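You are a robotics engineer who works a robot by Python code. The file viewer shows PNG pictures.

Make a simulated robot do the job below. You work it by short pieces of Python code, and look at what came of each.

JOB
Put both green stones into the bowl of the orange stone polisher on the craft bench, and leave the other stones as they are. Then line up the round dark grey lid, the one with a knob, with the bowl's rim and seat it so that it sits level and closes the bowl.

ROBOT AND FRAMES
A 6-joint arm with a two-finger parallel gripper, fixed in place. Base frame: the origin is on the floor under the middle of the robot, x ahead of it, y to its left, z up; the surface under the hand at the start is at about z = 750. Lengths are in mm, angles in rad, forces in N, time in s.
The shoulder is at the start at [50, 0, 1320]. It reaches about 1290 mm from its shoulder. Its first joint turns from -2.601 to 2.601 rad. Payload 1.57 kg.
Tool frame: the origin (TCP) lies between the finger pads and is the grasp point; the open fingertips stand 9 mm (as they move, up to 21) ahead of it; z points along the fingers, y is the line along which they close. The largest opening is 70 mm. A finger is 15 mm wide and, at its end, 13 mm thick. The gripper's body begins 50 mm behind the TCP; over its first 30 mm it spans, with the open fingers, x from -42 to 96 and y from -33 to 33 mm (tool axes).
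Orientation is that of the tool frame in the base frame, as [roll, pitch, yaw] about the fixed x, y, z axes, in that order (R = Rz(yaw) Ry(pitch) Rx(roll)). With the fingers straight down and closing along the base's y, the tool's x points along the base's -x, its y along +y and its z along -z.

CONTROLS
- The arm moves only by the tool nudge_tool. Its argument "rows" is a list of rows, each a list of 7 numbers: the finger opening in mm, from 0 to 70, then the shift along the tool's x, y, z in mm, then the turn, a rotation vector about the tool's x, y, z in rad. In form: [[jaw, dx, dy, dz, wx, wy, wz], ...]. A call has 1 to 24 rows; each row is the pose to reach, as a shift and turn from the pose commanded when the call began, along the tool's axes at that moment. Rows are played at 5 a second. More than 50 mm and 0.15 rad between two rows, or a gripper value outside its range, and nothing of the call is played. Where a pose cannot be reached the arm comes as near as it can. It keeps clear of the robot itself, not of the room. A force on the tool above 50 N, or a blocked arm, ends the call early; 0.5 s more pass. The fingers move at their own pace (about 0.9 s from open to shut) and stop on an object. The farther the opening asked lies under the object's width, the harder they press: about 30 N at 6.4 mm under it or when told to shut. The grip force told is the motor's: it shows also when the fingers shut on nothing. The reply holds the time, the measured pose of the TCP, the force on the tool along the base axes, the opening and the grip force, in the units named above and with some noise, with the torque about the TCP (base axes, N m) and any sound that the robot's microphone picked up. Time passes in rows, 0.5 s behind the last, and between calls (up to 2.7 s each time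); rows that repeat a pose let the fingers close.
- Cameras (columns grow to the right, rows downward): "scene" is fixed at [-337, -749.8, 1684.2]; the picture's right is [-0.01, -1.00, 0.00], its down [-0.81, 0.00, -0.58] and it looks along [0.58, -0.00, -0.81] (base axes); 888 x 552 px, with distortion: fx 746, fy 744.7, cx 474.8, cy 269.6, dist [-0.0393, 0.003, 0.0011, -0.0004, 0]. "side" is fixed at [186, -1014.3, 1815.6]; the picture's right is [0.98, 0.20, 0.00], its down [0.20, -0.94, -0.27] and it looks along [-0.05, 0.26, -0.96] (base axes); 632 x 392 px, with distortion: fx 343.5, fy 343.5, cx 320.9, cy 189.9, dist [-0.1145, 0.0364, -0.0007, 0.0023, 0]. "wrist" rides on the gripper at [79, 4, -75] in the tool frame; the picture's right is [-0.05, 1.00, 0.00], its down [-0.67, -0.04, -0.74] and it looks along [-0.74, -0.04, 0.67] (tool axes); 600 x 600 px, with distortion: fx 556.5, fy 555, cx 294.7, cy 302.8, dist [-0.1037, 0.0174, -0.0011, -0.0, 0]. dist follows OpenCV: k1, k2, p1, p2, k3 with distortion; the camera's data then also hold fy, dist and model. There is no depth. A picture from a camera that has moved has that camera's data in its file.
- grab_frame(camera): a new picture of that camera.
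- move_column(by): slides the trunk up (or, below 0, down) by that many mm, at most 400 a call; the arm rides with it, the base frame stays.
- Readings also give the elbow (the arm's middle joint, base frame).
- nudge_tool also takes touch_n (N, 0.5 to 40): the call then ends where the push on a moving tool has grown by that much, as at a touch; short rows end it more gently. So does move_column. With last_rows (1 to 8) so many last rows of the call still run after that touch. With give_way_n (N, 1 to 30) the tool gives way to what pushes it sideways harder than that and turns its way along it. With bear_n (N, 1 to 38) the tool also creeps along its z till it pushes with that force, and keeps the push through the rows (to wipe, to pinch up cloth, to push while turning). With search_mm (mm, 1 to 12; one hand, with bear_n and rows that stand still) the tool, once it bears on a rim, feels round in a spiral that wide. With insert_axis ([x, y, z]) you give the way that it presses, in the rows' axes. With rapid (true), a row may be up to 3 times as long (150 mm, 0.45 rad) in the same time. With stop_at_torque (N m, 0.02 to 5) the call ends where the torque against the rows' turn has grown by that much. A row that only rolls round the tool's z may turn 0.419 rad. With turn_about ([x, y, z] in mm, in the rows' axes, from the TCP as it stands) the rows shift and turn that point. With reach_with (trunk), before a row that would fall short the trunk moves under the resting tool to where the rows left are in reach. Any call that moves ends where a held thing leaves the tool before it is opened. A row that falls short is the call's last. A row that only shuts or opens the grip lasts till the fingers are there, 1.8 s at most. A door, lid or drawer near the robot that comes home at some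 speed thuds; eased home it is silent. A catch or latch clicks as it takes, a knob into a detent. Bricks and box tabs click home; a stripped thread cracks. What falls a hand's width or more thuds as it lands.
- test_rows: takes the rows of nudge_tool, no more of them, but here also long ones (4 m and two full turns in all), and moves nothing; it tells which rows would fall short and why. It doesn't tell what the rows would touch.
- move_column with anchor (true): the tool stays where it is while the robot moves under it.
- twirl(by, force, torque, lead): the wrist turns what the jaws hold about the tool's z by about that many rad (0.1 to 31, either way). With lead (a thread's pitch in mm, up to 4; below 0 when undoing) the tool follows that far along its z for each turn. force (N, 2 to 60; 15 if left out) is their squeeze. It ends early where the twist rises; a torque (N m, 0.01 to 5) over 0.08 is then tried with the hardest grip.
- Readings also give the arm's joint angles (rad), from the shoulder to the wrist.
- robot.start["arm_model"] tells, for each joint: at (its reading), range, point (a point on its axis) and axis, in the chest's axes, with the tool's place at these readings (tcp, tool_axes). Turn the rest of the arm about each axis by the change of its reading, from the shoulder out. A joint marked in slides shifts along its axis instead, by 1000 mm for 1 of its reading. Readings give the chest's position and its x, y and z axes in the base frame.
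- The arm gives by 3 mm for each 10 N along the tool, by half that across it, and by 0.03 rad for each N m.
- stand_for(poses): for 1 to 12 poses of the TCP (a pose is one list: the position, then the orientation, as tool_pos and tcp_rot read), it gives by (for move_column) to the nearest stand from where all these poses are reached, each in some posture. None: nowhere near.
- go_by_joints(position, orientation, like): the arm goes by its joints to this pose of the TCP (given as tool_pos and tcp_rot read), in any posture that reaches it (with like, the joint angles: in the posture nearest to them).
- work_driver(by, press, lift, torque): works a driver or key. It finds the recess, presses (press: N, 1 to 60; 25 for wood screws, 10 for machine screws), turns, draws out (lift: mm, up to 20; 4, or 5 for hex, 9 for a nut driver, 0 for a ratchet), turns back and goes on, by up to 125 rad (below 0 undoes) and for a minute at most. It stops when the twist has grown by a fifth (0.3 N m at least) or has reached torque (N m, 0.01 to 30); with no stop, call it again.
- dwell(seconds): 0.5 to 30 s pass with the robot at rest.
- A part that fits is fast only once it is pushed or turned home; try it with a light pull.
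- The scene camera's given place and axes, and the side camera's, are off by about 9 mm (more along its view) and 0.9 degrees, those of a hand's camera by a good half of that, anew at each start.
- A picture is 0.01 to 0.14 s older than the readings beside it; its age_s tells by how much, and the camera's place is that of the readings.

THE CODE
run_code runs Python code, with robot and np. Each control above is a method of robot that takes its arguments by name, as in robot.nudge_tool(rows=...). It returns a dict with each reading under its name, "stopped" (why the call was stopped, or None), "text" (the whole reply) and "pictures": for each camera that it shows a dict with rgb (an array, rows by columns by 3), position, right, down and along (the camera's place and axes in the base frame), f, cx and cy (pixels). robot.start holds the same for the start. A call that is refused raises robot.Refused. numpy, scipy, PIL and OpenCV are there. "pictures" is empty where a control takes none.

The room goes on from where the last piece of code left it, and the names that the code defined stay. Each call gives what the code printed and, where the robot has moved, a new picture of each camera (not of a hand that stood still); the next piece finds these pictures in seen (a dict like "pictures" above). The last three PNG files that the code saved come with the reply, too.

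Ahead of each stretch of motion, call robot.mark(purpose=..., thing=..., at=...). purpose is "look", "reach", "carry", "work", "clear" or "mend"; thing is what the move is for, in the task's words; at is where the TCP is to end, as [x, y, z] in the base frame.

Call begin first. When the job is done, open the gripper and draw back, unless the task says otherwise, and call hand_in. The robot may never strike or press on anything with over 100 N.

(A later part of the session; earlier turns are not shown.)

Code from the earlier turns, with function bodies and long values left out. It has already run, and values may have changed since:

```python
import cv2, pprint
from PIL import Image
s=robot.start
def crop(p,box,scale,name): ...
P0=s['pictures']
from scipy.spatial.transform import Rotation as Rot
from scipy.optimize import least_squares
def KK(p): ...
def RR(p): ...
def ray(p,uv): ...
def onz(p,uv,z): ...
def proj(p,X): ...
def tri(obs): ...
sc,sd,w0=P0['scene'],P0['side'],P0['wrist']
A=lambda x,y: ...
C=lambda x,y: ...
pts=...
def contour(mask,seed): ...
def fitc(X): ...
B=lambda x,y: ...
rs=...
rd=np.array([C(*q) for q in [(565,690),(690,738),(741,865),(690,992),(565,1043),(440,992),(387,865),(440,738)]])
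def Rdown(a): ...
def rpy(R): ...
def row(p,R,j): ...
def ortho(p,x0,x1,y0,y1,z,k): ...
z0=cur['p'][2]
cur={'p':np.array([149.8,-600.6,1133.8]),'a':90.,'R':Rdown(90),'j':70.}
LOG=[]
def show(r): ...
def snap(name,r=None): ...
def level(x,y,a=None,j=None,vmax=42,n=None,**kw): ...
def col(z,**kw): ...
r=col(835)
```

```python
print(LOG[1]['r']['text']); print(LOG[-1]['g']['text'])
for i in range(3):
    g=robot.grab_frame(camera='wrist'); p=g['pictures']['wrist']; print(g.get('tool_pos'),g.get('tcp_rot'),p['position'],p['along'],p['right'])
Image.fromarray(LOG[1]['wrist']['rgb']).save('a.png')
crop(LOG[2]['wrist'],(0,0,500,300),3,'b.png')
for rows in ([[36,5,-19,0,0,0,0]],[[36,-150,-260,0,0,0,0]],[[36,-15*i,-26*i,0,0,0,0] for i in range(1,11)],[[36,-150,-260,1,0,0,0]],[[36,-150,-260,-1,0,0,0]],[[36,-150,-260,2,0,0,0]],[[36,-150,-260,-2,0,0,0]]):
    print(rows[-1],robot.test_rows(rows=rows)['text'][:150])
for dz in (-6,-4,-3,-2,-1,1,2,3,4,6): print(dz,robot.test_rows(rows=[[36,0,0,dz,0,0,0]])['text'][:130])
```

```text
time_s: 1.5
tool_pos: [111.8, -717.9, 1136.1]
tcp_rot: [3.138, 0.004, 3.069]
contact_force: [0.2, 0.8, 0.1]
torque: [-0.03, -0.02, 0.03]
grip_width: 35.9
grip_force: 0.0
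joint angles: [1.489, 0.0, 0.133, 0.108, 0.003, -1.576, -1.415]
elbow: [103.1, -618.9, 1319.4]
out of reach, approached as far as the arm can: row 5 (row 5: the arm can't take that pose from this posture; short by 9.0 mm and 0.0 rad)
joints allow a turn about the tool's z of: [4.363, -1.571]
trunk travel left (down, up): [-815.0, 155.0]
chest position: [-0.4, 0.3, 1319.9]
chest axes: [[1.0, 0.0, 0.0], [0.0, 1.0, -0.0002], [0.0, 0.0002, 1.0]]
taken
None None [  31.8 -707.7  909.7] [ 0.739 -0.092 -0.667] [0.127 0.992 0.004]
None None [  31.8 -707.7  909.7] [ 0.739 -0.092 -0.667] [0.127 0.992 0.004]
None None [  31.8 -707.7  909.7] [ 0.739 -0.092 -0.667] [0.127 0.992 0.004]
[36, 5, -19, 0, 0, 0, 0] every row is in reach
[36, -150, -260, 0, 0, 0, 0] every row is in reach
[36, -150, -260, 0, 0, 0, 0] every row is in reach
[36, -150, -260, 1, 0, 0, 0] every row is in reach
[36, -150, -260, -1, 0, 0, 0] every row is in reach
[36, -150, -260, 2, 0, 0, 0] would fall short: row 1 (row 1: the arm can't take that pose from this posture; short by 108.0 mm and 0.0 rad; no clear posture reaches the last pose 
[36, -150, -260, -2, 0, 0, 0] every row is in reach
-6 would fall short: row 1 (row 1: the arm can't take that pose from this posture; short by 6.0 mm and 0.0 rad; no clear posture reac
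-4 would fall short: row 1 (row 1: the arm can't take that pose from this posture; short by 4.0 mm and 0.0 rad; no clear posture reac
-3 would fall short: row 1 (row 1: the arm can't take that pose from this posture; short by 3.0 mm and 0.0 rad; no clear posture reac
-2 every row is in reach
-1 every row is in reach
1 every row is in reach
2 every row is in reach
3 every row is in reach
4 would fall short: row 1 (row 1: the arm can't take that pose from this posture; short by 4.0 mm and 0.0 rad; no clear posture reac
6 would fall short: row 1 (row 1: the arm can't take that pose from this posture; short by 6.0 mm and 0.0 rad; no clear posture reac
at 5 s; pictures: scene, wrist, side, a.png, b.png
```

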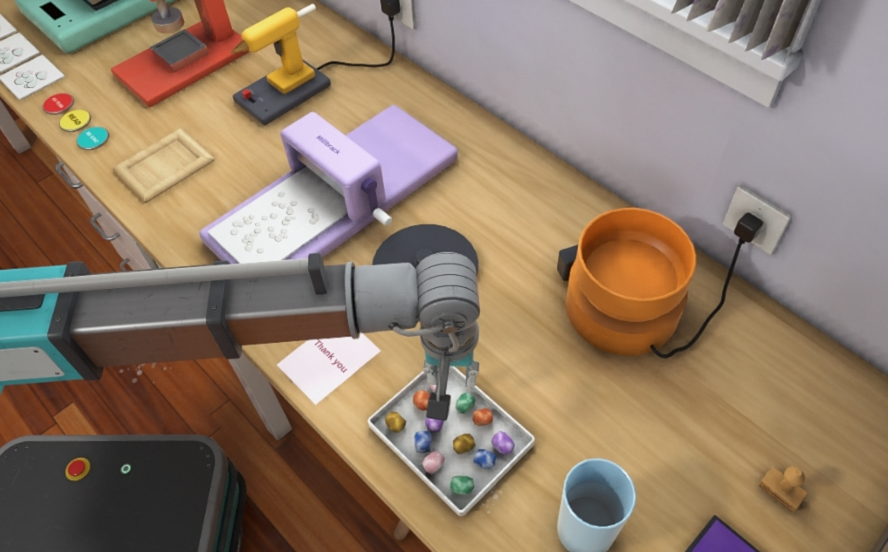

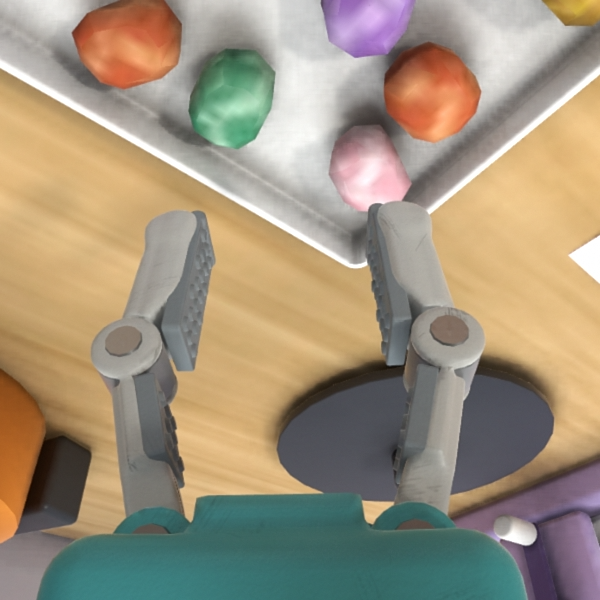

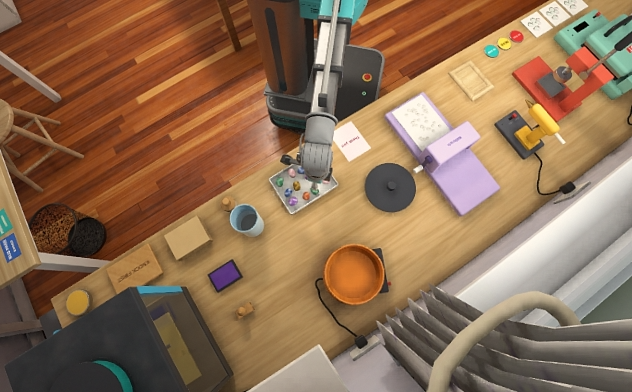

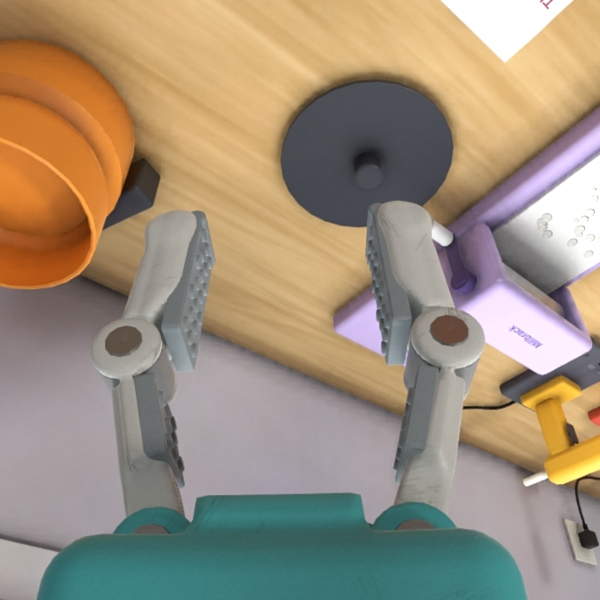

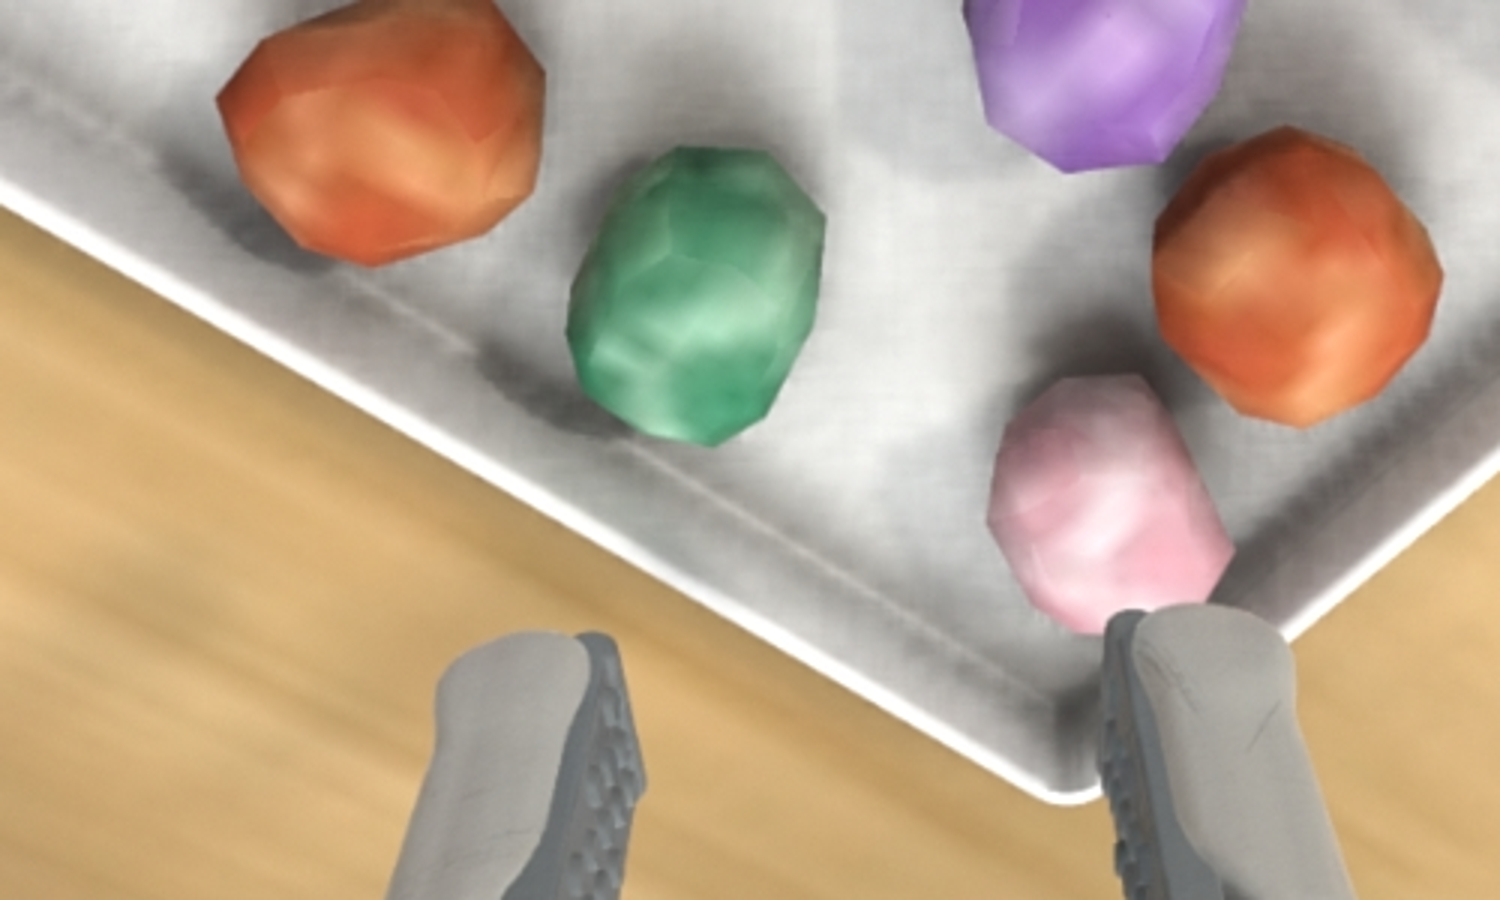

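```python
def toolpose(r): return np.array(r['tool_pos'],float),Rot.from_euler('xyz',r['tcp_rot']).as_matrix()
for L in LOG:
    p,R=toolpose(L['r']); w=L['wrist']; print(L['name'],R.T@(w['position']-p),RR(w)@R)
p,R=toolpose(LOG[2]['r']); w=LOG[2]['wrist']
for z in (15,17,19,21):
    print(z,[proj(w,p+R@np.array([x,y,z])).round(1) for y in (-18,18) for x in (7.5,-7.5)])
crop(LOG[2]['wrist'],(80,190,500,400),3,'a.png')
crop(LOG[2]['scene'],(400,330,520,440),9,'b.png')
crop(sc,(265,300,395,410),8,'c.png')
```

```text
start [ 79.065   6.044 -74.111] [[-0.054  0.999  0.002]
 [-0.666 -0.035 -0.745]
 [-0.744 -0.042  0.667]]
over_g1 [ 80.252   4.833 -73.105] [[-0.053  0.999 -0.001]
 [-0.667 -0.036 -0.744]
 [-0.743 -0.039  0.668]]
low_g1 [ 78.895   3.546 -75.246] [[-0.055  0.998 -0.001]
 [-0.668 -0.037 -0.744]
 [-0.742 -0.041  0.669]]
15 [array([209.2, 212.6]), array([220.2, 264.7]), array([384.5, 204.9]), array([380.4, 258.2])]
17 [array([210.2, 206.6]), array([221. , 258.6]), array([383.4, 198.9]), array([379.4, 252.2])]
19 [array([211.1, 200.7]), array([221.8, 252.6]), array([382.4, 193.1]), array([378.5, 246.2])]
21 [array([212.1, 195. ]), array([222.5, 246.8]), array([381.3, 187.3]), array([377.6, 240.4])]
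at 5 s; pictures: a.png, b.png, c.png
```

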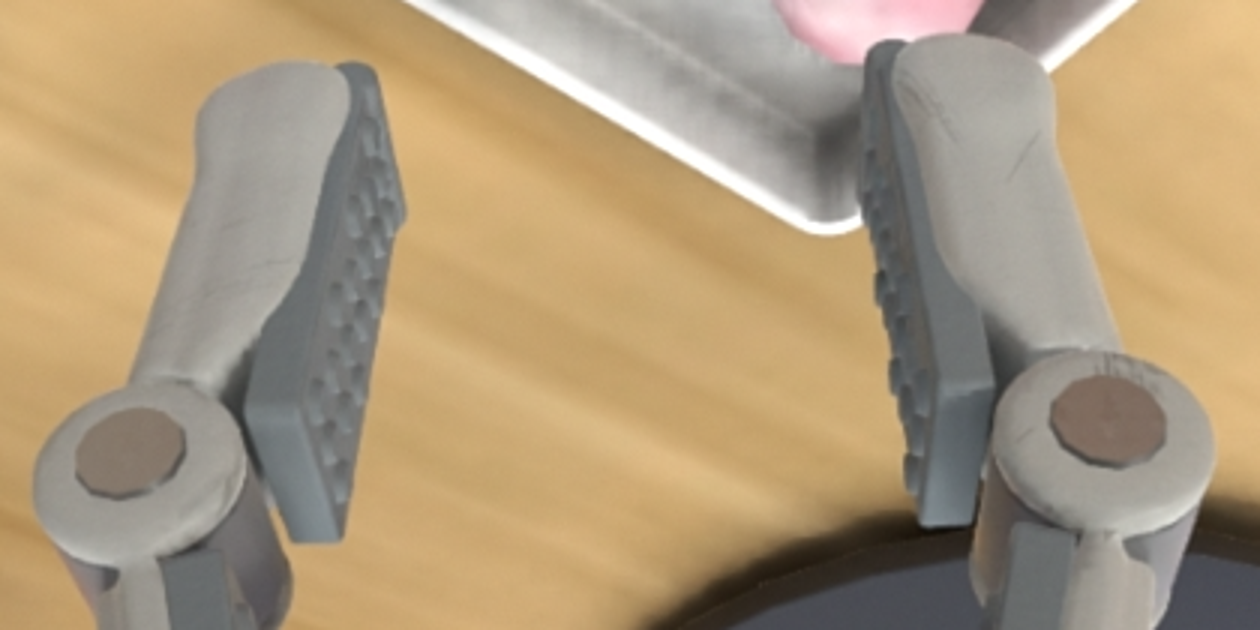

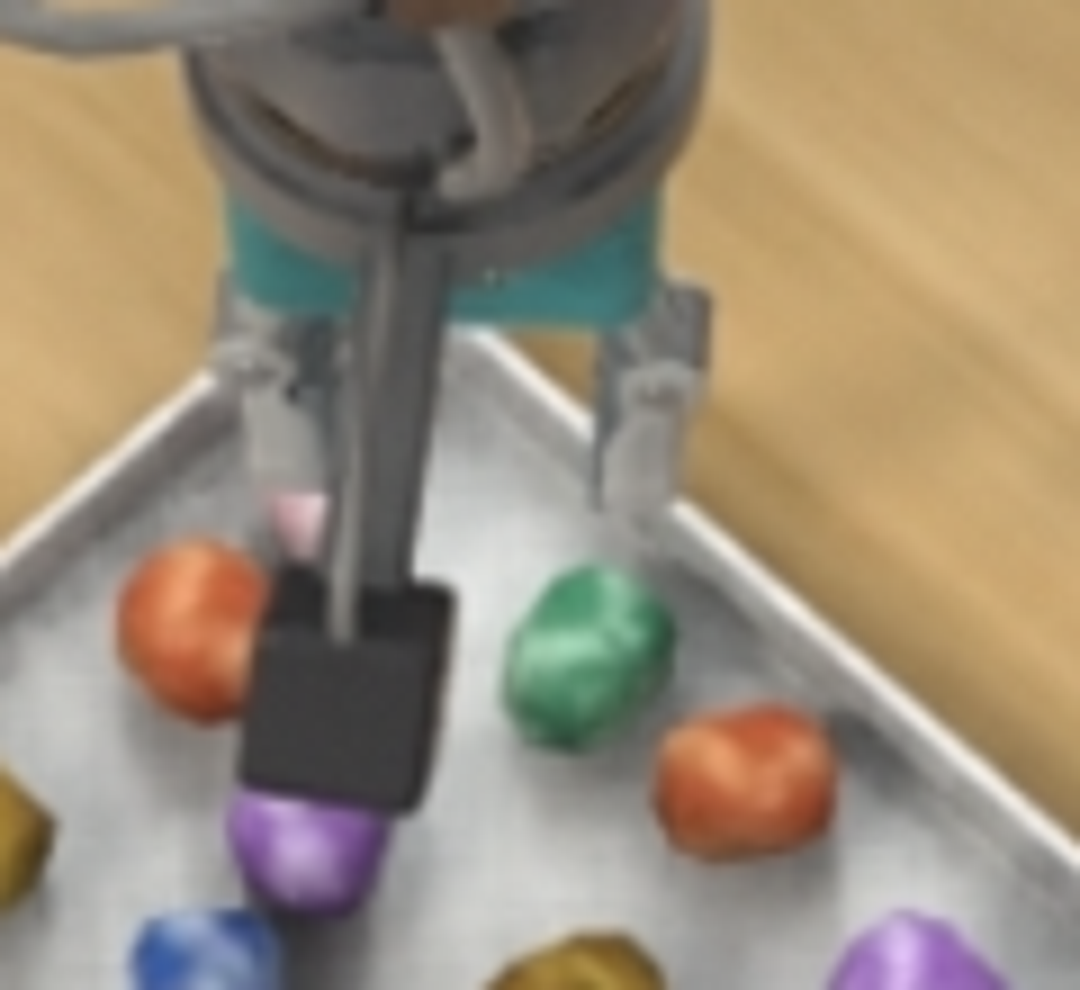

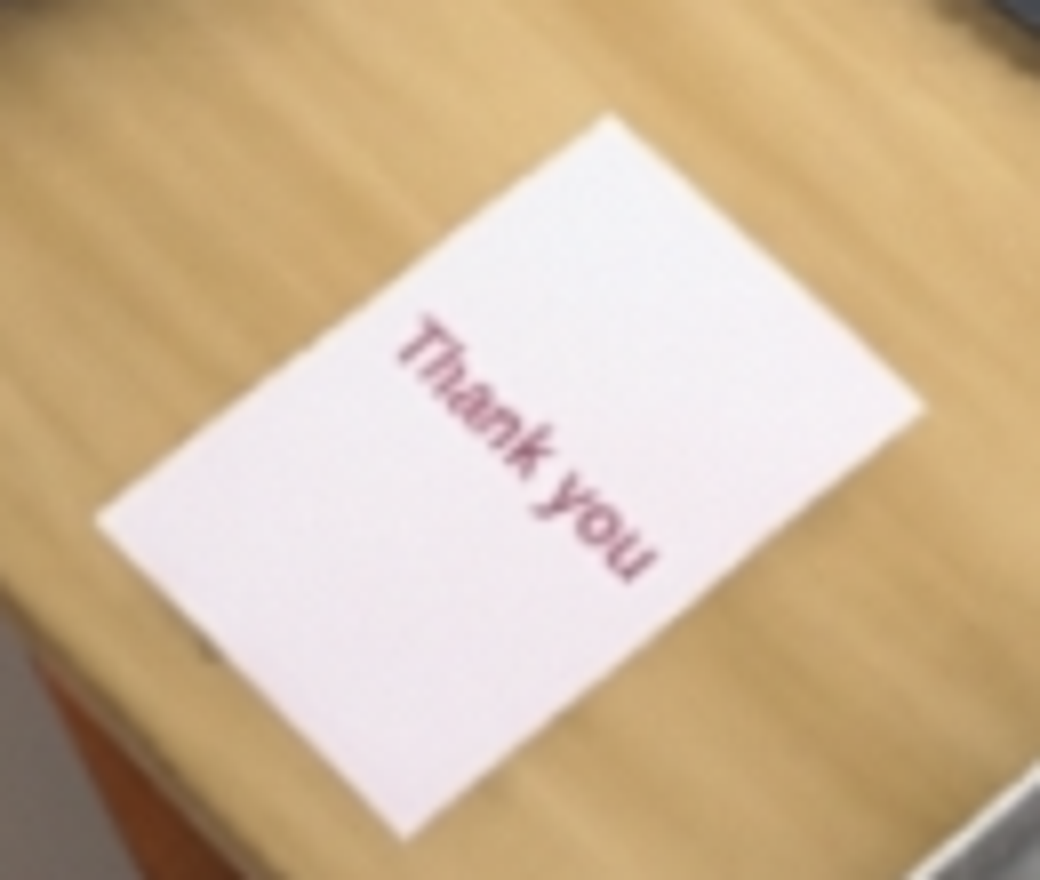

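```python
Mn=np.mean([RR(L['wrist'])@toolpose(L['r'])[1] for L in LOG],0); u,_,vt=np.linalg.svd(Mn); Mn=u@vt; cn=np.array([79.2,4.2,-74.8])
def tool_from_cam(w):
    R=RR(w).T@Mn; return w['position']-R@cn,R
def adj(p,d):
    q=dict(p); R=RR(p); q['position']=p['position']+R.T@d[:3]; R2=Rot.from_rotvec(d[3:6]).as_matrix()@R
    q['right'],q['down'],q['along']=R2; return q
def centroid(p,fn,seed):
    c=contour(fn(p['rgb'].astype(int)),seed); h=cv2.convexHull(c.astype(np.float32)); m=cv2.moments(h); return np.array([m['m10'],m['m01']])/m['m00'],h[:,0,:]
green=lambda im:(im[...,1]-im[...,0]>10); orange=lambda im:(im[...,0]-im[...,1]>30)&(im[...,0]-im[...,2]>40)
w2=LOG[2]['wrist']
OBS={}
for k,(a,c) in pts.items(): OBS[k]=[('sc',a,.5),('sd',c,.5)]
OBS['g1'].append((2,centroid(w2,green,(232,98))[0],2))
OBS['or1'].append((2,centroid(w2,orange,(432,92))[0],2))
OBS['or2'].append((2,(128,41),2.5)); OBS['pink1'].append((2,(368,169),2.5)); OBS['c1'].append((2,(355,265),2))
OBS['card1']=[('sc',(265+928/8-.5,300+408/8-.5),.4),('sd',C(538,190),.5),(1,(505,62),.8),(2,(568.5,256),.8)]
OBS['card2']=[('sc',(265+610/8-.5,300+112/8-.5),.4),('sd',C(666,108),.5),(0,(362,37),.8)]
OBS['knob']=[('sc',(360+511/8-.5,210+366/8-.5),.4),('sd',C(791,333),.5),(0,(120+520/5-.5,30+603/5-.5),.7),(1,(369,175.5),1)]
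OBS['crank']=[('sc',(360+230/8-.5,210+90/8-.5),.6),(0,(120+860/5-.5,30+895/5-.5),1),(2,(501,529),1.5)]
OBS['sheet']=[('sc',(256,277),.8),(0,(516,100),1)]
OBS['sheet2']=[('sc',(207,232),.8),(0,(586,184),1)]
# points that ride with the tool, mirrored in y: name -> (cam, log index, sign, uv, sigma)
TOB={'cap36':[(2,2,-1,(123,340.3),.7),(2,2,1,(449,329.6),.7),('sc',2,-1,(400+655/9-.5,330+392/9-.5),.5),('sc',2,1,(400+256/9-.5,330+366/9-.5),.6)],
 'cap70':[(0,0,-1,(13.5,392),1),(0,0,1,(563,376),1),('sc',0,-1,(220+586/4-.5,731/4-.5),.5),('sc',0,1,(220+205/4-.5,736/4-.5),.5)]}
# pad corners: near(+x) and far(-x)
PAD={'tip':[(1,-1,(204.5,212)),(-1,-1,(215.5,261.5)),(1,1,(368,204.5)),(-1,1,(367,256))],'root':[(1,-1,(179,324)),(-1,-1,(193.5,370)),(1,1,(393,319.5)),(-1,1,(386.5,365))]}
def lidedge(p,seed):
    im=p['rgb'].astype(int); return contour((im[...,0]-im[...,2]<25)&(im[...,0]<125),seed)
CIR={'rim':[('sc',rs,.6),('sd',rd,.7),(1,np.array([(0,138),(30,150),(60,174),(82,203),(93,235),(88,260),(68,278),(35,287),(5,286)],float),1.5)]}
CIR0={'rim':[265,-970,885,78]}
def BA(verbose=True):
    names=list(OBS); tn=list(TOB); cnm=list(CIR); nL=len(LOG)
    base=lambda c:{'sc':sc,'sd':sd}[c] if isinstance(c,str) else LOG[c]['wrist']
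    x0=np.r_[np.zeros(18+6*nL),np.concatenate([tri([(base(c),uv) for c,uv,_ in OBS[k]])[0] for k in names]),np.concatenate([[9,30,-15] for k in tn]),[7.5,18,15,7.5,18,-15],np.concatenate([CIR0[k] for k in cnm])]
    T0=[tool_from_cam(L['wrist']) for L in LOG]
    def unpack(x):
        cams={'sc':adj(sc,x[:6]),'sd':adj(sd,x[6:12])}; T=[]
        for i,L in enumerate(LOG):
            d=x[18+6*i:24+6*i]; p=T0[i][0]+d[:3]; R=Rot.from_rotvec(d[3:]).as_matrix()@T0[i][1]; T.append((p,R))
            w=dict(L['wrist']); w['position']=p+R@cn; w['right'],w['down'],w['along']=Mn@R.T; cams[i]=adj(w,x[12:18])
        o=18+6*nL; X={k:x[o+3*i:o+3*i+3] for i,k in enumerate(names)}; o+=3*len(names)
        Y={k:x[o+3*i:o+3*i+3] for i,k in enumerate(tn+['tip','root'])}; o+=3*len(tn)+6
        Z={k:x[o+4*i:o+4*i+4] for i,k in enumerate(cnm)}
        return cams,T,X,Y,Z
    def f(x):
        cams,T,X,Y,Z=unpack(x)
        r=[x[:6]/[5,5,9,.01,.01,.01],x[6:12]/[5,5,9,.01,.01,.01],x[12:18]/[3,3,5,.006,.006,.006]]
        r+=[x[18+6*i:24+6*i]/[.6,.6,.6,.0015,.0015,.0015] for i in range(nL)]
        for c in cams:
            it=[(X[k],uv,sg) for k in names for cc,uv,sg in OBS[k] if cc==c]
            it+=[(T[i][0]+T[i][1]@(Y[k]*[1,sn,1]),uv,sg) for k in tn for cc,i,sn,uv,sg in TOB[k] if cc==c]
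            if c==2: it+=[(T[2][0]+T[2][1]@(Y[k]*[sx,sy,1]),uv,1.5) for k in PAD for sx,sy,uv in PAD[k]]
            if it: r.append(((proj(cams[c],np.array([a[0] for a in it]))-np.array([a[1] for a in it]))/np.array([a[2] for a in it])[:,None]).ravel())
        for k in cnm:
            for c,uv,sg in CIR[k]:
                Q=onz(cams[c],uv,Z[k][2]); d=Q[:,:2]-Z[k][:2]; d/=np.linalg.norm(d,axis=1)[:,None]
                N=np.c_[Z[k][:2]+d*Z[k][3],Q[:,2]]; a=proj(cams[c],N); t=proj(cams[c],N+np.c_[-d[:,1],d[:,0],0*d[:,0]]*.1)-a; t/=np.linalg.norm(t,axis=1)[:,None]
                e=uv-a; r.append((e[:,0]*t[:,1]-e[:,1]*t[:,0])/sg)
        r.append([(X['card1'][2]-X['card2'][2])/.3]+[(X[k][2]-X['c1'][2])/.7 for k in ('c2','c3','c4')])
        return np.concatenate(r)
    so=least_squares(f,x0,x_scale='jac',loss='soft_l1',f_scale=2,max_nfev=40)
    cams,T,X,Y,Z=unpack(so.x); sg=np.sqrt(np.diag(np.linalg.pinv(so.jac.T@so.jac))); _,_,sX,sY,sZ=unpack(sg)
    if verbose:
        print('rms',np.sqrt(np.mean(so.fun**2)),'max',abs(so.fun).max(),so.x[:18].reshape(3,6))
        for D,S in ((X,sX),(Y,sY),(Z,sZ)):
            for k in D: print(k,D[k].round(1),S[k].round(1))
        for t in T: print(t[0].round(1),rpy(t[1]))
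    return cams,T,X,Y,Z
cams,T,X,Y,Z=BA()
```

```text
rms 7.820504659464194 max 83.2052628310656 [[-4.989  0.568 -4.767 -0.001 -0.001 -0.007]
 [-0.112 -2.398  5.433  0.003  0.002  0.002]
 [ 1.407 -1.287 -4.219 -0.002 -0.001  0.004]]
g1 [ 104.5 -733.2  758.8] [2.3 0.9 4.4]
g2 [ -11.  -729.   761.1] [2.3 1.  5. ]
pink1 [ 133.1 -694.2  761.6] [2.5 0.9 4.5]
or1 [ 107.4 -675.7  763.1] [2.5 0.9 4.6]
or2 [  82.2 -756.9  761.7] [2.1 1.  4.1]
pur1 [  78.  -692.4  761.7] [2.5 1.  4.9]
gold1 [  76.3 -639.9  761.4] [2.5 1.1 5. ]
gold2 [  44.7 -731.4  761.7] [2.4 1.  4.9]
blue1 [  49.  -677.4  760. ] [2.4 1.  5. ]
blue2 [  23.4 -758.3  760.5] [2.4 1.  4.9]
pink2 [  19.6 -691.8  760.7] [2.4 1.  5. ]
pur2 [  45.1 -782.6  761.7] [2.4 1.1 4.9]
c1 [ 172.3 -700.   763.5] [2.5 0.9 4. ]
c2 [  49.1 -822.9  763.5] [2.2 1.1 4. ]
c3 [ -47.4 -727.6  763.3] [2.1 1.1 4. ]
c4 [  77.2 -604.6  763.5] [2.3 1.1 4. ]
card1 [ 196.1 -610.5  746. ] [2.6 1.2 3.9]
card2 [ 257.2 -548.7  746. ] [2.6 1.3 3.9]
knob [ 339.3 -672.3  779. ] [3.  1.3 4.5]
crank [ 402.8 -615.3  786.6] [3.  1.5 4. ]
sheet [ 287.4 -429.9  802.1] [ 6.5  4.2 10.5]
sheet2 [ 385.7 -333.9  784.4] [ 9.1  6.5 11.6]
cap36 [  8.2  28.4 -16.6] [1.8 0.4 3.4]
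cap70 [  8.   45.4 -27. ] [1.9 0.4 3.4]
tip [ 7.6 17.9 19.3] [0.3 0.4 3.5]
root [  7.1  19.2 -12.6] [0.3 0.4 3.3]
rim [ 263.1 -967.7  885.    77.3] [2.6 1.6 4.1 0.5]
[ 150.5 -599.7 1133.5] [-3.141  0.002 -3.141]
[ 110.3 -717.3 1134. ] [3.138 0.002 3.071]
[ 110.4 -716.8  834.9] [3.137 0.001 3.068]
at 5 s; pictures: none, as the robot has not moved
```

```python
for k in OBS:
    print(k,[(c,(proj(cams[c],X[k])-uv).round(1).tolist()) for c,uv,_ in OBS[k]])
for k in TOB: print(k,[(c,(proj(cams[c],T[i][0]+T[i][1]@(Y[k]*[1,sn,1]))-uv).round(1).tolist()) for c,i,sn,uv,_ in TOB[k]])
```

```text
g1 [('sc', [-0.3, -0.1]), ('sd', [0.2, 0.1]), (2, [-1.0, -0.3])]
g2 [('sc', [-0.0, -0.0]), ('sd', [-0.0, 0.0])]
pink1 [('sc', [-0.0, 0.2]), ('sd', [0.0, 0.2]), (2, [0.4, 1.3])]
or1 [('sc', [-0.0, -0.1]), ('sd', [-0.0, -0.0]), (2, [-0.2, -0.2])]
or2 [('sc', [0.0, -0.3]), ('sd', [0.0, 0.0]), (2, [0.0, -1.3])]
pur1 [('sc', [0.1, 0.0]), ('sd', [0.1, -0.2])]
gold1 [('sc', [-0.1, -0.0]), ('sd', [-0.1, 0.2])]
gold2 [('sc', [-0.0, -0.0]), ('sd', [-0.1, 0.1])]
blue1 [('sc', [-0.1, -0.1]), ('sd', [-0.2, 0.2])]
blue2 [('sc', [-0.1, -0.0]), ('sd', [-0.1, 0.2])]
pink2 [('sc', [-0.0, -0.0]), ('sd', [-0.0, 0.1])]
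pur2 [('sc', [-0.0, -0.0]), ('sd', [-0.1, 0.1])]
c1 [('sc', [0.1, -0.2]), ('sd', [0.1, 0.4]), (2, [1.1, -1.8])]
c2 [('sc', [-0.0, -0.0]), ('sd', [-0.1, 0.1])]
c3 [('sc', [0.1, -0.2]), ('sd', [-0.6, -0.5])]
c4 [('sc', [0.0, 0.0]), ('sd', [0.1, -0.1])]
card1 [('sc', [-0.9, -1.3]), ('sd', [0.3, 0.1]), (1, [-66.6, -62.8]), (2, [0.1, 0.1])]
card2 [('sc', [0.0, 0.4]), ('sd', [0.3, 0.2]), (0, [0.2, 0.5])]
knob [('sc', [0.4, 0.5]), ('sd', [0.2, -0.4]), (0, [0.0, 0.0]), (1, [1.1, 1.8])]
crank [('sc', [-0.1, 0.0]), (0, [-0.5, 0.3]), (2, [0.5, -0.3])]
sheet [('sc', [-0.4, -0.2]), (0, [-0.3, -0.2])]
sheet2 [('sc', [0.1, 0.5]), (0, [0.1, 0.5])]
cap36 [(2, [-0.1, -0.5]), (2, [-0.2, 0.5]), ('sc', [0.5, 0.0]), ('sc', [-0.3, 0.4])]
cap70 [(0, [0.7, -0.8]), (0, [0.8, 0.9]), ('sc', [-0.1, -0.0]), ('sc', [0.0, 0.1])]
at 5 s; pictures: none, as the robot has not moved
```

```python
OBS['card2'].append(OBS['card1'].pop(2)); OBS.pop('sheet'); OBS.pop('sheet2')
cams,T,X,Y,Z=BA()
def foot(cam,c,z,grasps,half=45,k=11):
    x0,y1=c[0]-half,c[1]+half; im=ortho(cam,x0,c[0]+half,c[1]-half,y1,z,k).copy()
    for (x,y,a,j),colr in zip(grasps,[(255,0,0),(0,0,255),(0,0,0)]):
        R=Rdown(a)
        for sn in (-1,1):
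            Q=np.array([[x,y,0]+R@np.array([u,sn*v,0]) for u,v in ((-7.5,j/2),(7.5,j/2),(7.5,j/2+13),(-7.5,j/2+13))])
            cv2.polylines(im,[np.c_[(Q[:,0]-x0)*k,(y1-Q[:,1])*k].astype(np.int32)],True,colr,2)
    for g in range(int(x0//10+1)*10,int(x0+2*half),10): cv2.putText(im,str(g),(int((g-x0)*k),15),0,.5,(0,0,0),1); cv2.line(im,(int((g-x0)*k),0),(int((g-x0)*k),25),(0,0,0))
    for g in range(int((y1-2*half)//10+1)*10,int(y1),10): cv2.putText(im,str(g),(0,int((y1-g)*k)),0,.5,(0,0,0),1); cv2.line(im,(0,int((y1-g)*k)),(50,int((y1-g)*k)),(0,0,0))
    return Image.fromarray(im)
foot(cams[2],X['g1'],X['c1'][2],[(103,-733,85,31)]).save('a.png')
foot(cams[2],X['g1'],X['g1'][2],[(103,-733,85,31)]).save('b.png')
# tray floor from the foot of the wall
for z in (744,747,750,753):
    q=onz(cams[2],np.array([(1000/3,678/3),(470/3,352/3)]),z); print(z,q@[.7071,-.7071,0])
q=onz(cams[2],np.array([(1000/3,760/3),(300/3,350/3),(1000/3,779/3),(300/3,374/3)]),X['c1'][2]); print(q@[.7071,-.7071,0])
```

```text
rms 0.41691503799129137 max 1.126061200276581 [[-4.36   1.674 -5.157 -0.002 -0.    -0.005]
 [ 0.949 -1.78   4.551  0.002  0.004  0.006]
 [ 1.349 -1.295 -5.058  0.    -0.002  0.003]]
g1 [ 103.9 -733.4  759.9] [2.4 0.9 4.4]
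g2 [ -11.7 -729.7  763. ] [2.3 1.  4.9]
pink1 [ 132.1 -694.5  763.3] [2.5 0.9 4.5]
or1 [ 106.3 -676.2  765.2] [2.5 0.9 4.6]
or2 [  81.8 -757.1  762.5] [2.2 0.9 4.1]
pur1 [  77.  -693.   763.7] [2.5 1.  4.9]
gold1 [  75.1 -640.6  763.7] [2.5 1.  4.9]
gold2 [  44.  -732.   763.6] [2.4 1.  4.9]
blue1 [  48.  -678.   762.1] [2.4 1.  4.9]
blue2 [  22.8 -758.8  762.3] [2.4 1.  4.9]
pink2 [  18.7 -692.5  762.8] [2.4 1.  4.9]
pur2 [  44.6 -783.1  763.4] [2.4 1.  4.8]
c1 [ 171.3 -700.3  765.2] [2.5 0.9 4. ]
c2 [  48.7 -823.3  765.1] [2.2 1.1 4. ]
c3 [ -48.  -728.4  764.9] [2.1 1.  4. ]
c4 [  76.  -605.3  765.2] [2.3 1.  4. ]
card1 [ 191.9 -612.8  750.4] [2.4 1.1 3.8]
card2 [ 254.8 -549.4  750.4] [2.5 1.2 3.8]
knob [ 337.7 -672.   781.9] [2.9 1.2 4.4]
crank [ 401.9 -615.4  788. ] [2.9 1.4 4. ]
cap36 [  8.5  28.5 -17.1] [1.8 0.4 3.4]
cap70 [  8.6  45.4 -27.7] [1.9 0.4 3.4]
tip [ 7.6 18.  19.1] [0.3 0.4 3.5]
root [  7.1  19.3 -12.9] [0.3 0.5 3.3]
rim [ 263.6 -967.6  885.4   77.4] [2.6 1.6 4.  0.5]
[ 150.  -599.8 1133.3] [-3.14   0.001 -3.141]
[ 110.7 -716.9 1134.3] [3.136 0.003 3.07 ]
[ 110.3 -717.1  834.9] [3.137 0.001 3.069]
744 [620.606 620.489]
747 [618.776 618.661]
750 [616.946 616.833]
753 [615.116 615.005]
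[617.42  617.358 619.812 619.824]
at 5 s; pictures: a.png, b.png
```

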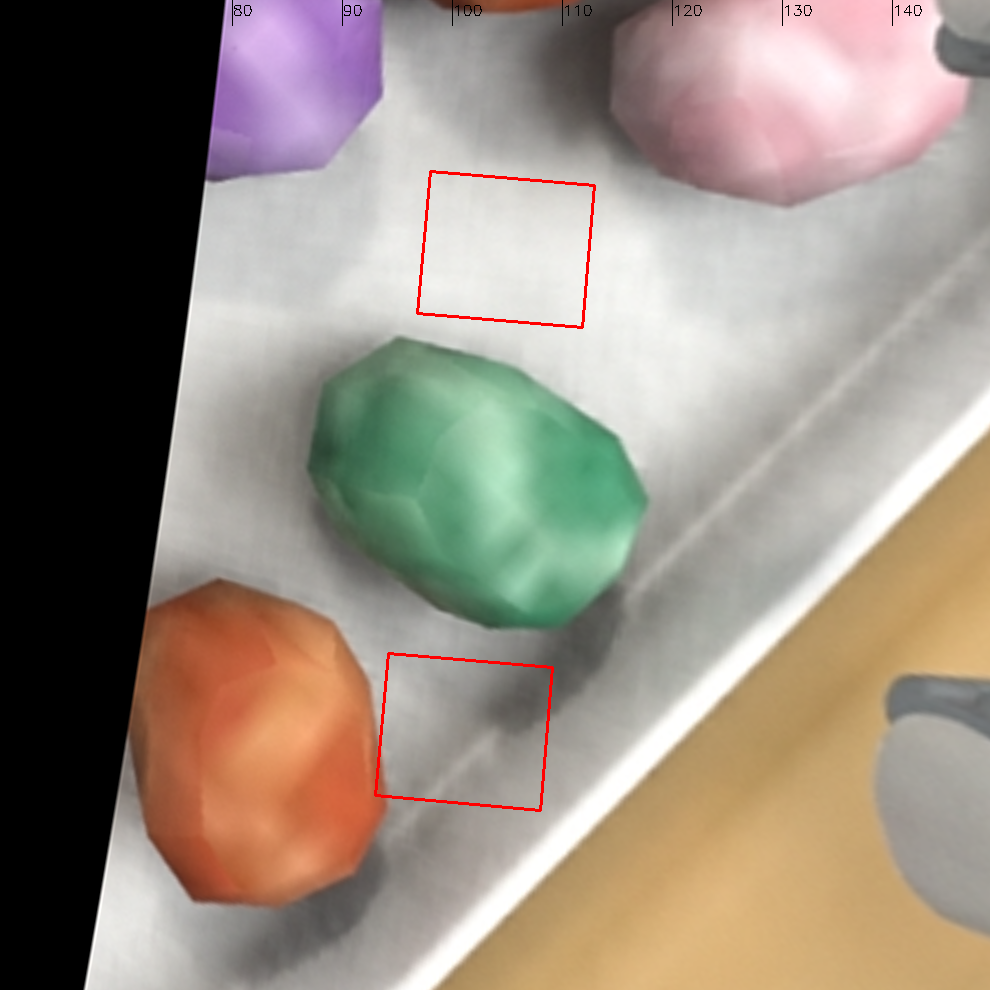

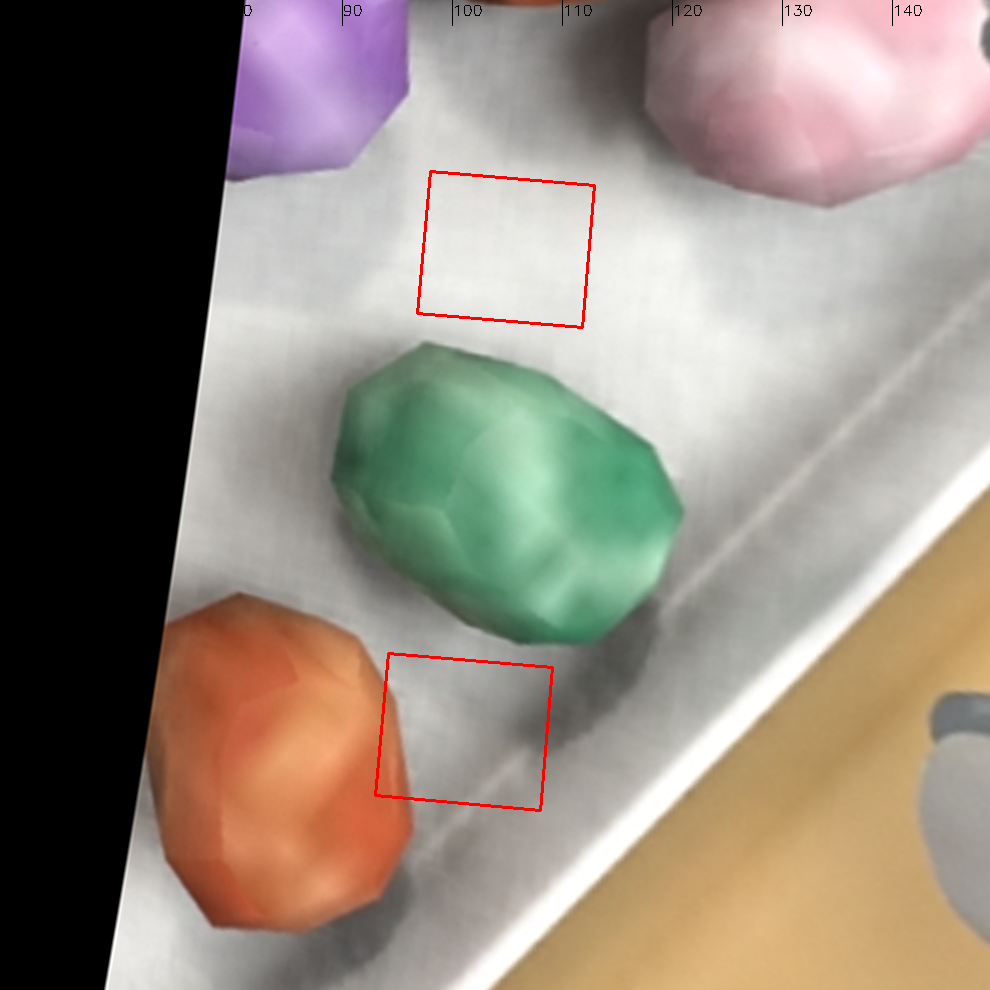

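```python
cur.update(p=np.array([110.3,-717.1,834.9]),a=85.85,R=Rdown(85.85))
def mkrows(x,y,a,j,vmax=42,n=None):
    p1=np.array([x,y,cur['p'][2]]); D=np.linalg.norm(p1-cur['p']); da=a-cur['a']
    if n is None: n=int(max(2,np.ceil(1.5*D/vmax),np.ceil(1.5*abs(np.radians(da))/0.14)))
    return p1,[row(cur['p']+(p1-cur['p'])*u,Rdown(cur['a']+da*u),j) for u in [3*t*t-2*t**3 for t in np.arange(1,n+1)/n]]
def level(x,y,a=None,j=None,vmax=42,n=None,**kw):
    a=cur['a'] if a is None else a; j=cur['j'] if j is None else j
    p1,rows=mkrows(x,y,a,j,vmax,n)
    t=robot.test_rows(rows=rows)['text']
    if 'every row' not in t: raise RuntimeError(t)
    r=robot.nudge_tool(rows=rows,**kw); cur.update(p=p1,a=a,R=Rdown(a),j=j); show(r)
    if r['stopped'] or 'out of reach' in r['text']: raise RuntimeError(r['text'])
    return r
def grip(j,n=1):
    r=robot.nudge_tool(rows=[[j,0,0,0,0,0,0]]*n); cur['j']=j; show(r); return r
def wcal(w):
    # refined hand camera for a new picture
    p,R=tool_from_cam(w); q=dict(w); p2,R2=T[2]
    q['position']=p+R@(R2.T@(cams[2]['position']-p2)); q['right'],q['down'],q['along']=RR(cams[2])@R2@R.T; return q
def where(d):
    p,R=tool_from_cam(d['wrist']); a=np.degrees(np.arctan2(R[1,1],R[0,1])); print('tool',p.round(1),round(a,2),R[:,2]); return p,a
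r=level(104,-733,85.85,32); d=snap('g1b',r); p,a=where(d)
foot(wcal(d['wrist']),X['g1'],763.5,[(p[0],p[1],a,r['grip_width'])]).save('a.png')
```

```text
{'stopped': None, 'time_s': 6.1, 'tool_pos': [105.0, -733.3, 835.3], 'tcp_rot': [3.137, 0.0, 3.071], 'contact_force': [-0.7, -0.3, 0.2], 'torque': [0.03, -0.02, 0.02], 'grip_width': 31.5, 'grip_force': 0.0}
tool [ 103.8 -733.   834.5] 85.97 [ 0.003  0.004 -1.   ]
at 6 s; pictures: scene, wrist, side, a.png
```

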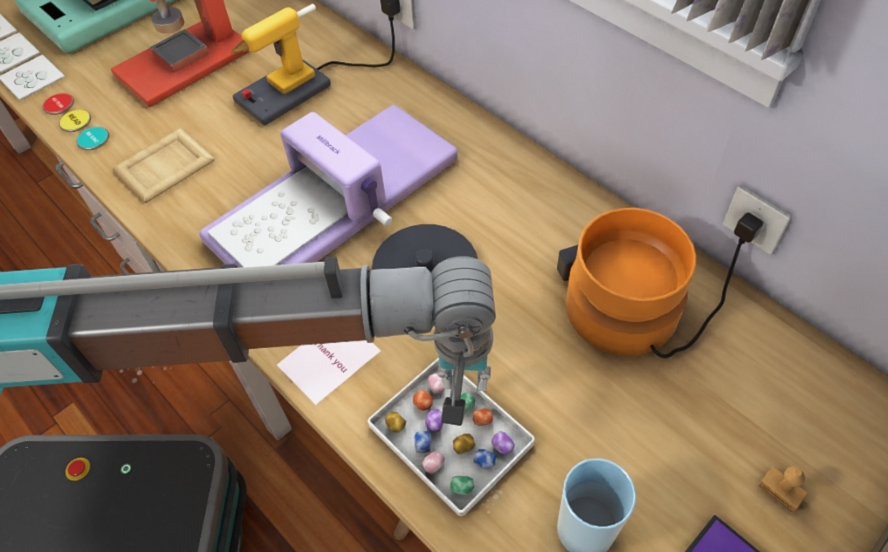

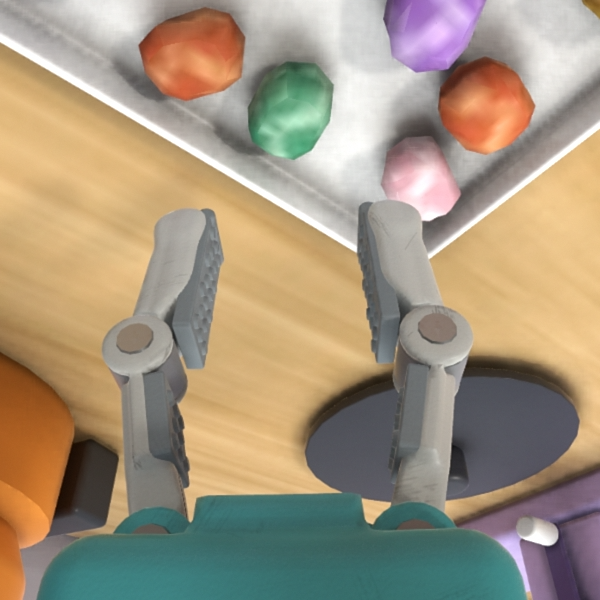

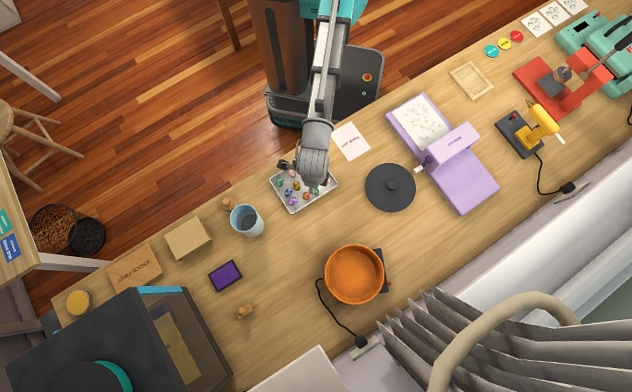

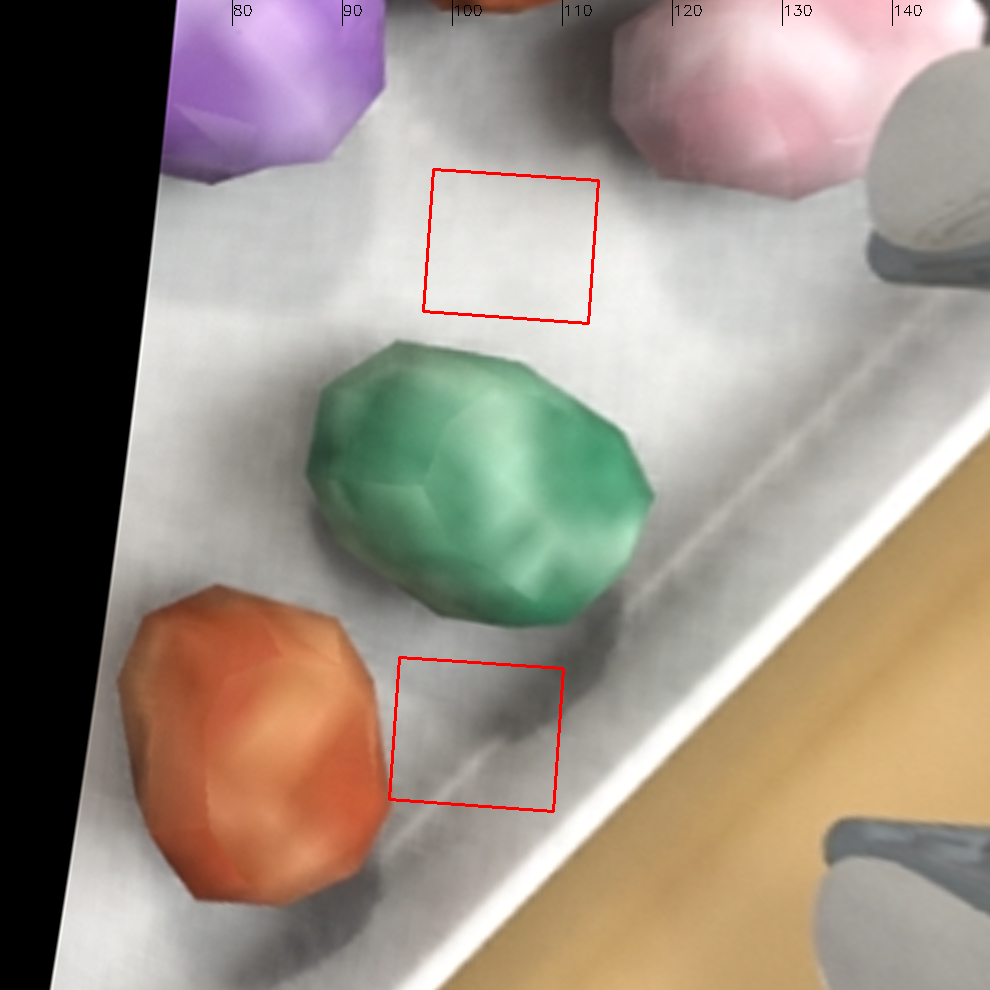

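```python
r=col(776.5,touch_n=4); d=snap('g1c',r); where(d)
```

```text
{'stopped': None, 'time_s': 10.2, 'tool_pos': [105.5, -732.9, 776.3], 'tcp_rot': [3.136, 0.0, 3.069], 'contact_force': [0.0, -0.5, 0.0], 'torque': [0.0, 0.04, 0.01], 'grip_width': 31.5, 'grip_force': 0.0}
tool [ 105.2 -733.4  776.7] 85.89 [ 0.002  0.004 -1.   ]
at 10 s; pictures: scene, wrist, side
```

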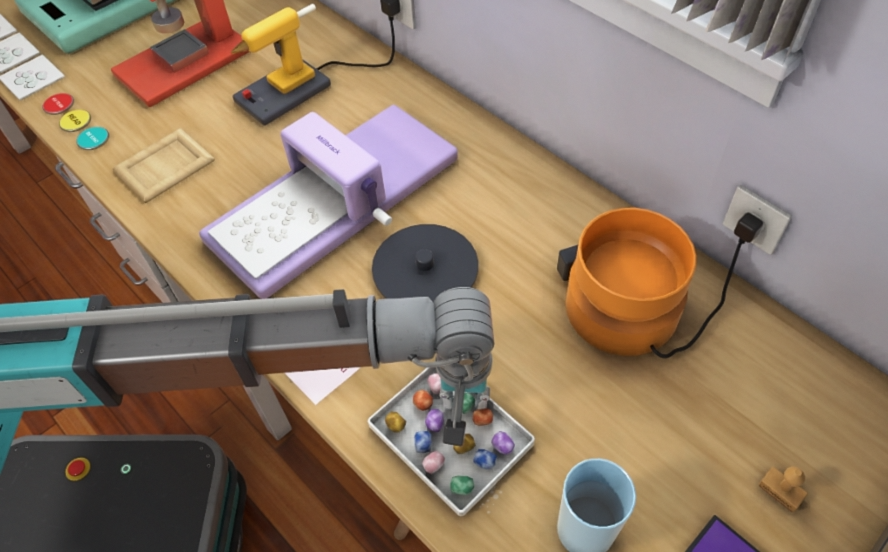

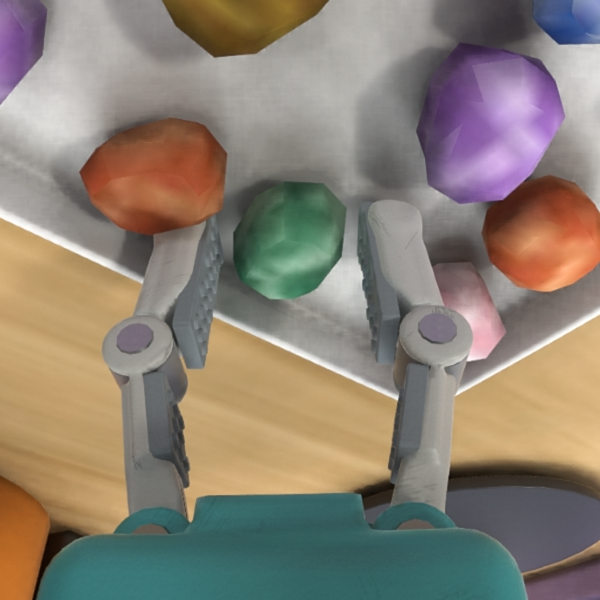

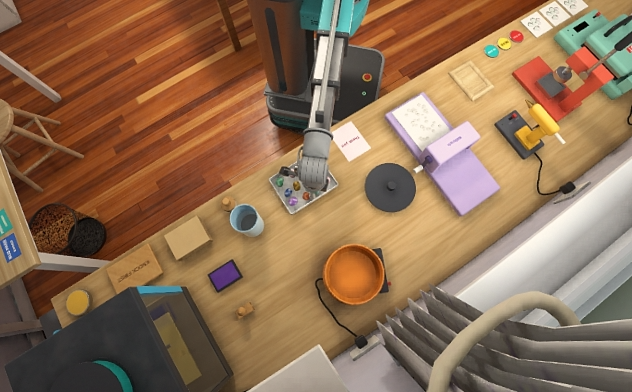

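```python
OBS['g1']+=[(3,centroid(LOG[3]['wrist'],green,(290,110))[0],2),(4,centroid(LOG[4]['wrist'],lambda im:im[...,1]-im[...,0]>6,(290,240))[0],3)]
OBS['or2']+=[(3,centroid(LOG[3]['wrist'],orange,(190,55))[0],2),(4,centroid(LOG[4]['wrist'],orange,(155,175))[0],3)]
OBS['or1']+=[(3,centroid(LOG[3]['wrist'],orange,(487,105))[0],2)]
OBS['pur1']+=[(4,centroid(LOG[4]['wrist'],lambda im:im[...,2]-im[...,1]>20,(490,120))[0],3)]
OBS['crank']+=[(3,(524,529),1.5)]
cams,T,X,Y,Z=BA()
```

```text
rms 0.41195785872136303 max 1.157793266844351 [[-4.077  1.759 -4.939 -0.002  0.    -0.005]
 [ 0.729 -1.838  5.168  0.002  0.003  0.006]
 [ 1.29  -1.211 -5.212  0.001 -0.002  0.002]]
g1 [ 103.8 -732.9  760.4] [2.2 0.6 3.9]
g2 [ -11.4 -729.4  762.9] [2.3 0.9 4.8]
pink1 [ 132.4 -694.2  763.3] [2.5 0.8 4.3]
or1 [ 106.8 -675.9  764.2] [2.4 0.8 4.2]
or2 [  82.2 -756.7  762.5] [2.1 0.7 3.8]
pur1 [  77.6 -692.8  763. ] [2.3 0.8 4.1]
gold1 [  75.4 -640.3  763.6] [2.5 1.  4.8]
gold2 [  44.2 -731.7  763.5] [2.3 0.8 4.7]
blue1 [  48.3 -677.8  762. ] [2.4 0.9 4.8]
blue2 [  23.1 -758.5  762.2] [2.3 0.8 4.7]
pink2 [  19.  -692.2  762.6] [2.3 0.9 4.8]
pur2 [  44.8 -782.8  763.3] [2.3 0.9 4.7]
c1 [ 171.5 -700.   765.1] [2.4 0.8 3.8]
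c2 [  48.9 -823.   765.1] [2.1 0.9 3.9]
c3 [ -47.7 -728.1  764.9] [2.1 0.9 3.9]
c4 [  76.3 -605.1  765.2] [2.2 0.9 3.9]
card1 [ 192.  -612.4  750.6] [2.4 1.  3.7]
card2 [ 255.  -549.1  750.6] [2.5 1.1 3.7]
knob [ 337.9 -671.7  782.1] [2.9 1.1 4.3]
crank [ 401.9 -615.   788.3] [2.8 1.3 3.7]
cap36 [  8.5  28.5 -17.3] [1.8 0.3 3.4]
cap70 [  8.7  45.4 -27.9] [1.9 0.4 3.4]
tip [ 7.6 18.  18.9] [0.3 0.4 3.5]
root [  7.2  19.3 -13.1] [0.3 0.5 3.3]
rim [ 263.7 -967.2  885.6   77.4] [2.5 1.4 3.9 0.4]
[ 150.  -599.8 1133.3] [-3.14   0.001 -3.14 ]
[ 110.7 -716.8 1134.2] [3.136 0.003 3.07 ]
[ 110.4 -716.9  834.8] [3.137 0.001 3.069]
[ 104.  -733.3  834.8] [3.138 0.003 3.071]
[ 104.9 -733.4  776.6] [3.137 0.002 3.07 ]
at 10 s; pictures: none, as the robot has not moved
```

```python
fl=np.array([B(*q) for q in [(232,355),(270,300),(340,262),(420,250),(500,260),(580,295),(645,355),(680,420),(686,470)]])
for z in (815,825,835,845): print(z,fitc(onz(cams['sc'],fl,z)))
r=grip(16); d=snap('g1grip',r)
if r['grip_width']>18.5 and r['grip_force']>8:
    robot.mark(purpose='carry',thing='first green stone',at=[275,-970,860])
    r=col(940); d=snap('g1up',r)
```

```text
815 [ 272.646 -970.659   66.945    0.319]
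825 [ 265.607 -968.08    66.178    0.315]
835 [ 258.568 -965.501   65.41     0.311]
845 [ 251.529 -962.921   64.642    0.308]
{'stopped': None, 'time_s': 11.2, 'tool_pos': [105.5, -732.9, 776.4], 'tcp_rot': [3.136, 0.0, 3.069], 'contact_force': [-0.7, 0.1, 1.3], 'torque': [-0.01, 0.02, -0.01], 'grip_width': 25.2, 'grip_force': 25.0}
{'stopped': None, 'time_s': 13.5, 'tool_pos': [103.9, -733.6, 939.9], 'tcp_rot': [3.136, 0.0, 3.069], 'contact_force': [0.1, 0.8, -0.3], 'torque': [0.01, 0.01, 0.0], 'grip_width': 25.2, 'grip_force': 24.5}
at 14 s; pictures: scene, wrist, side
```

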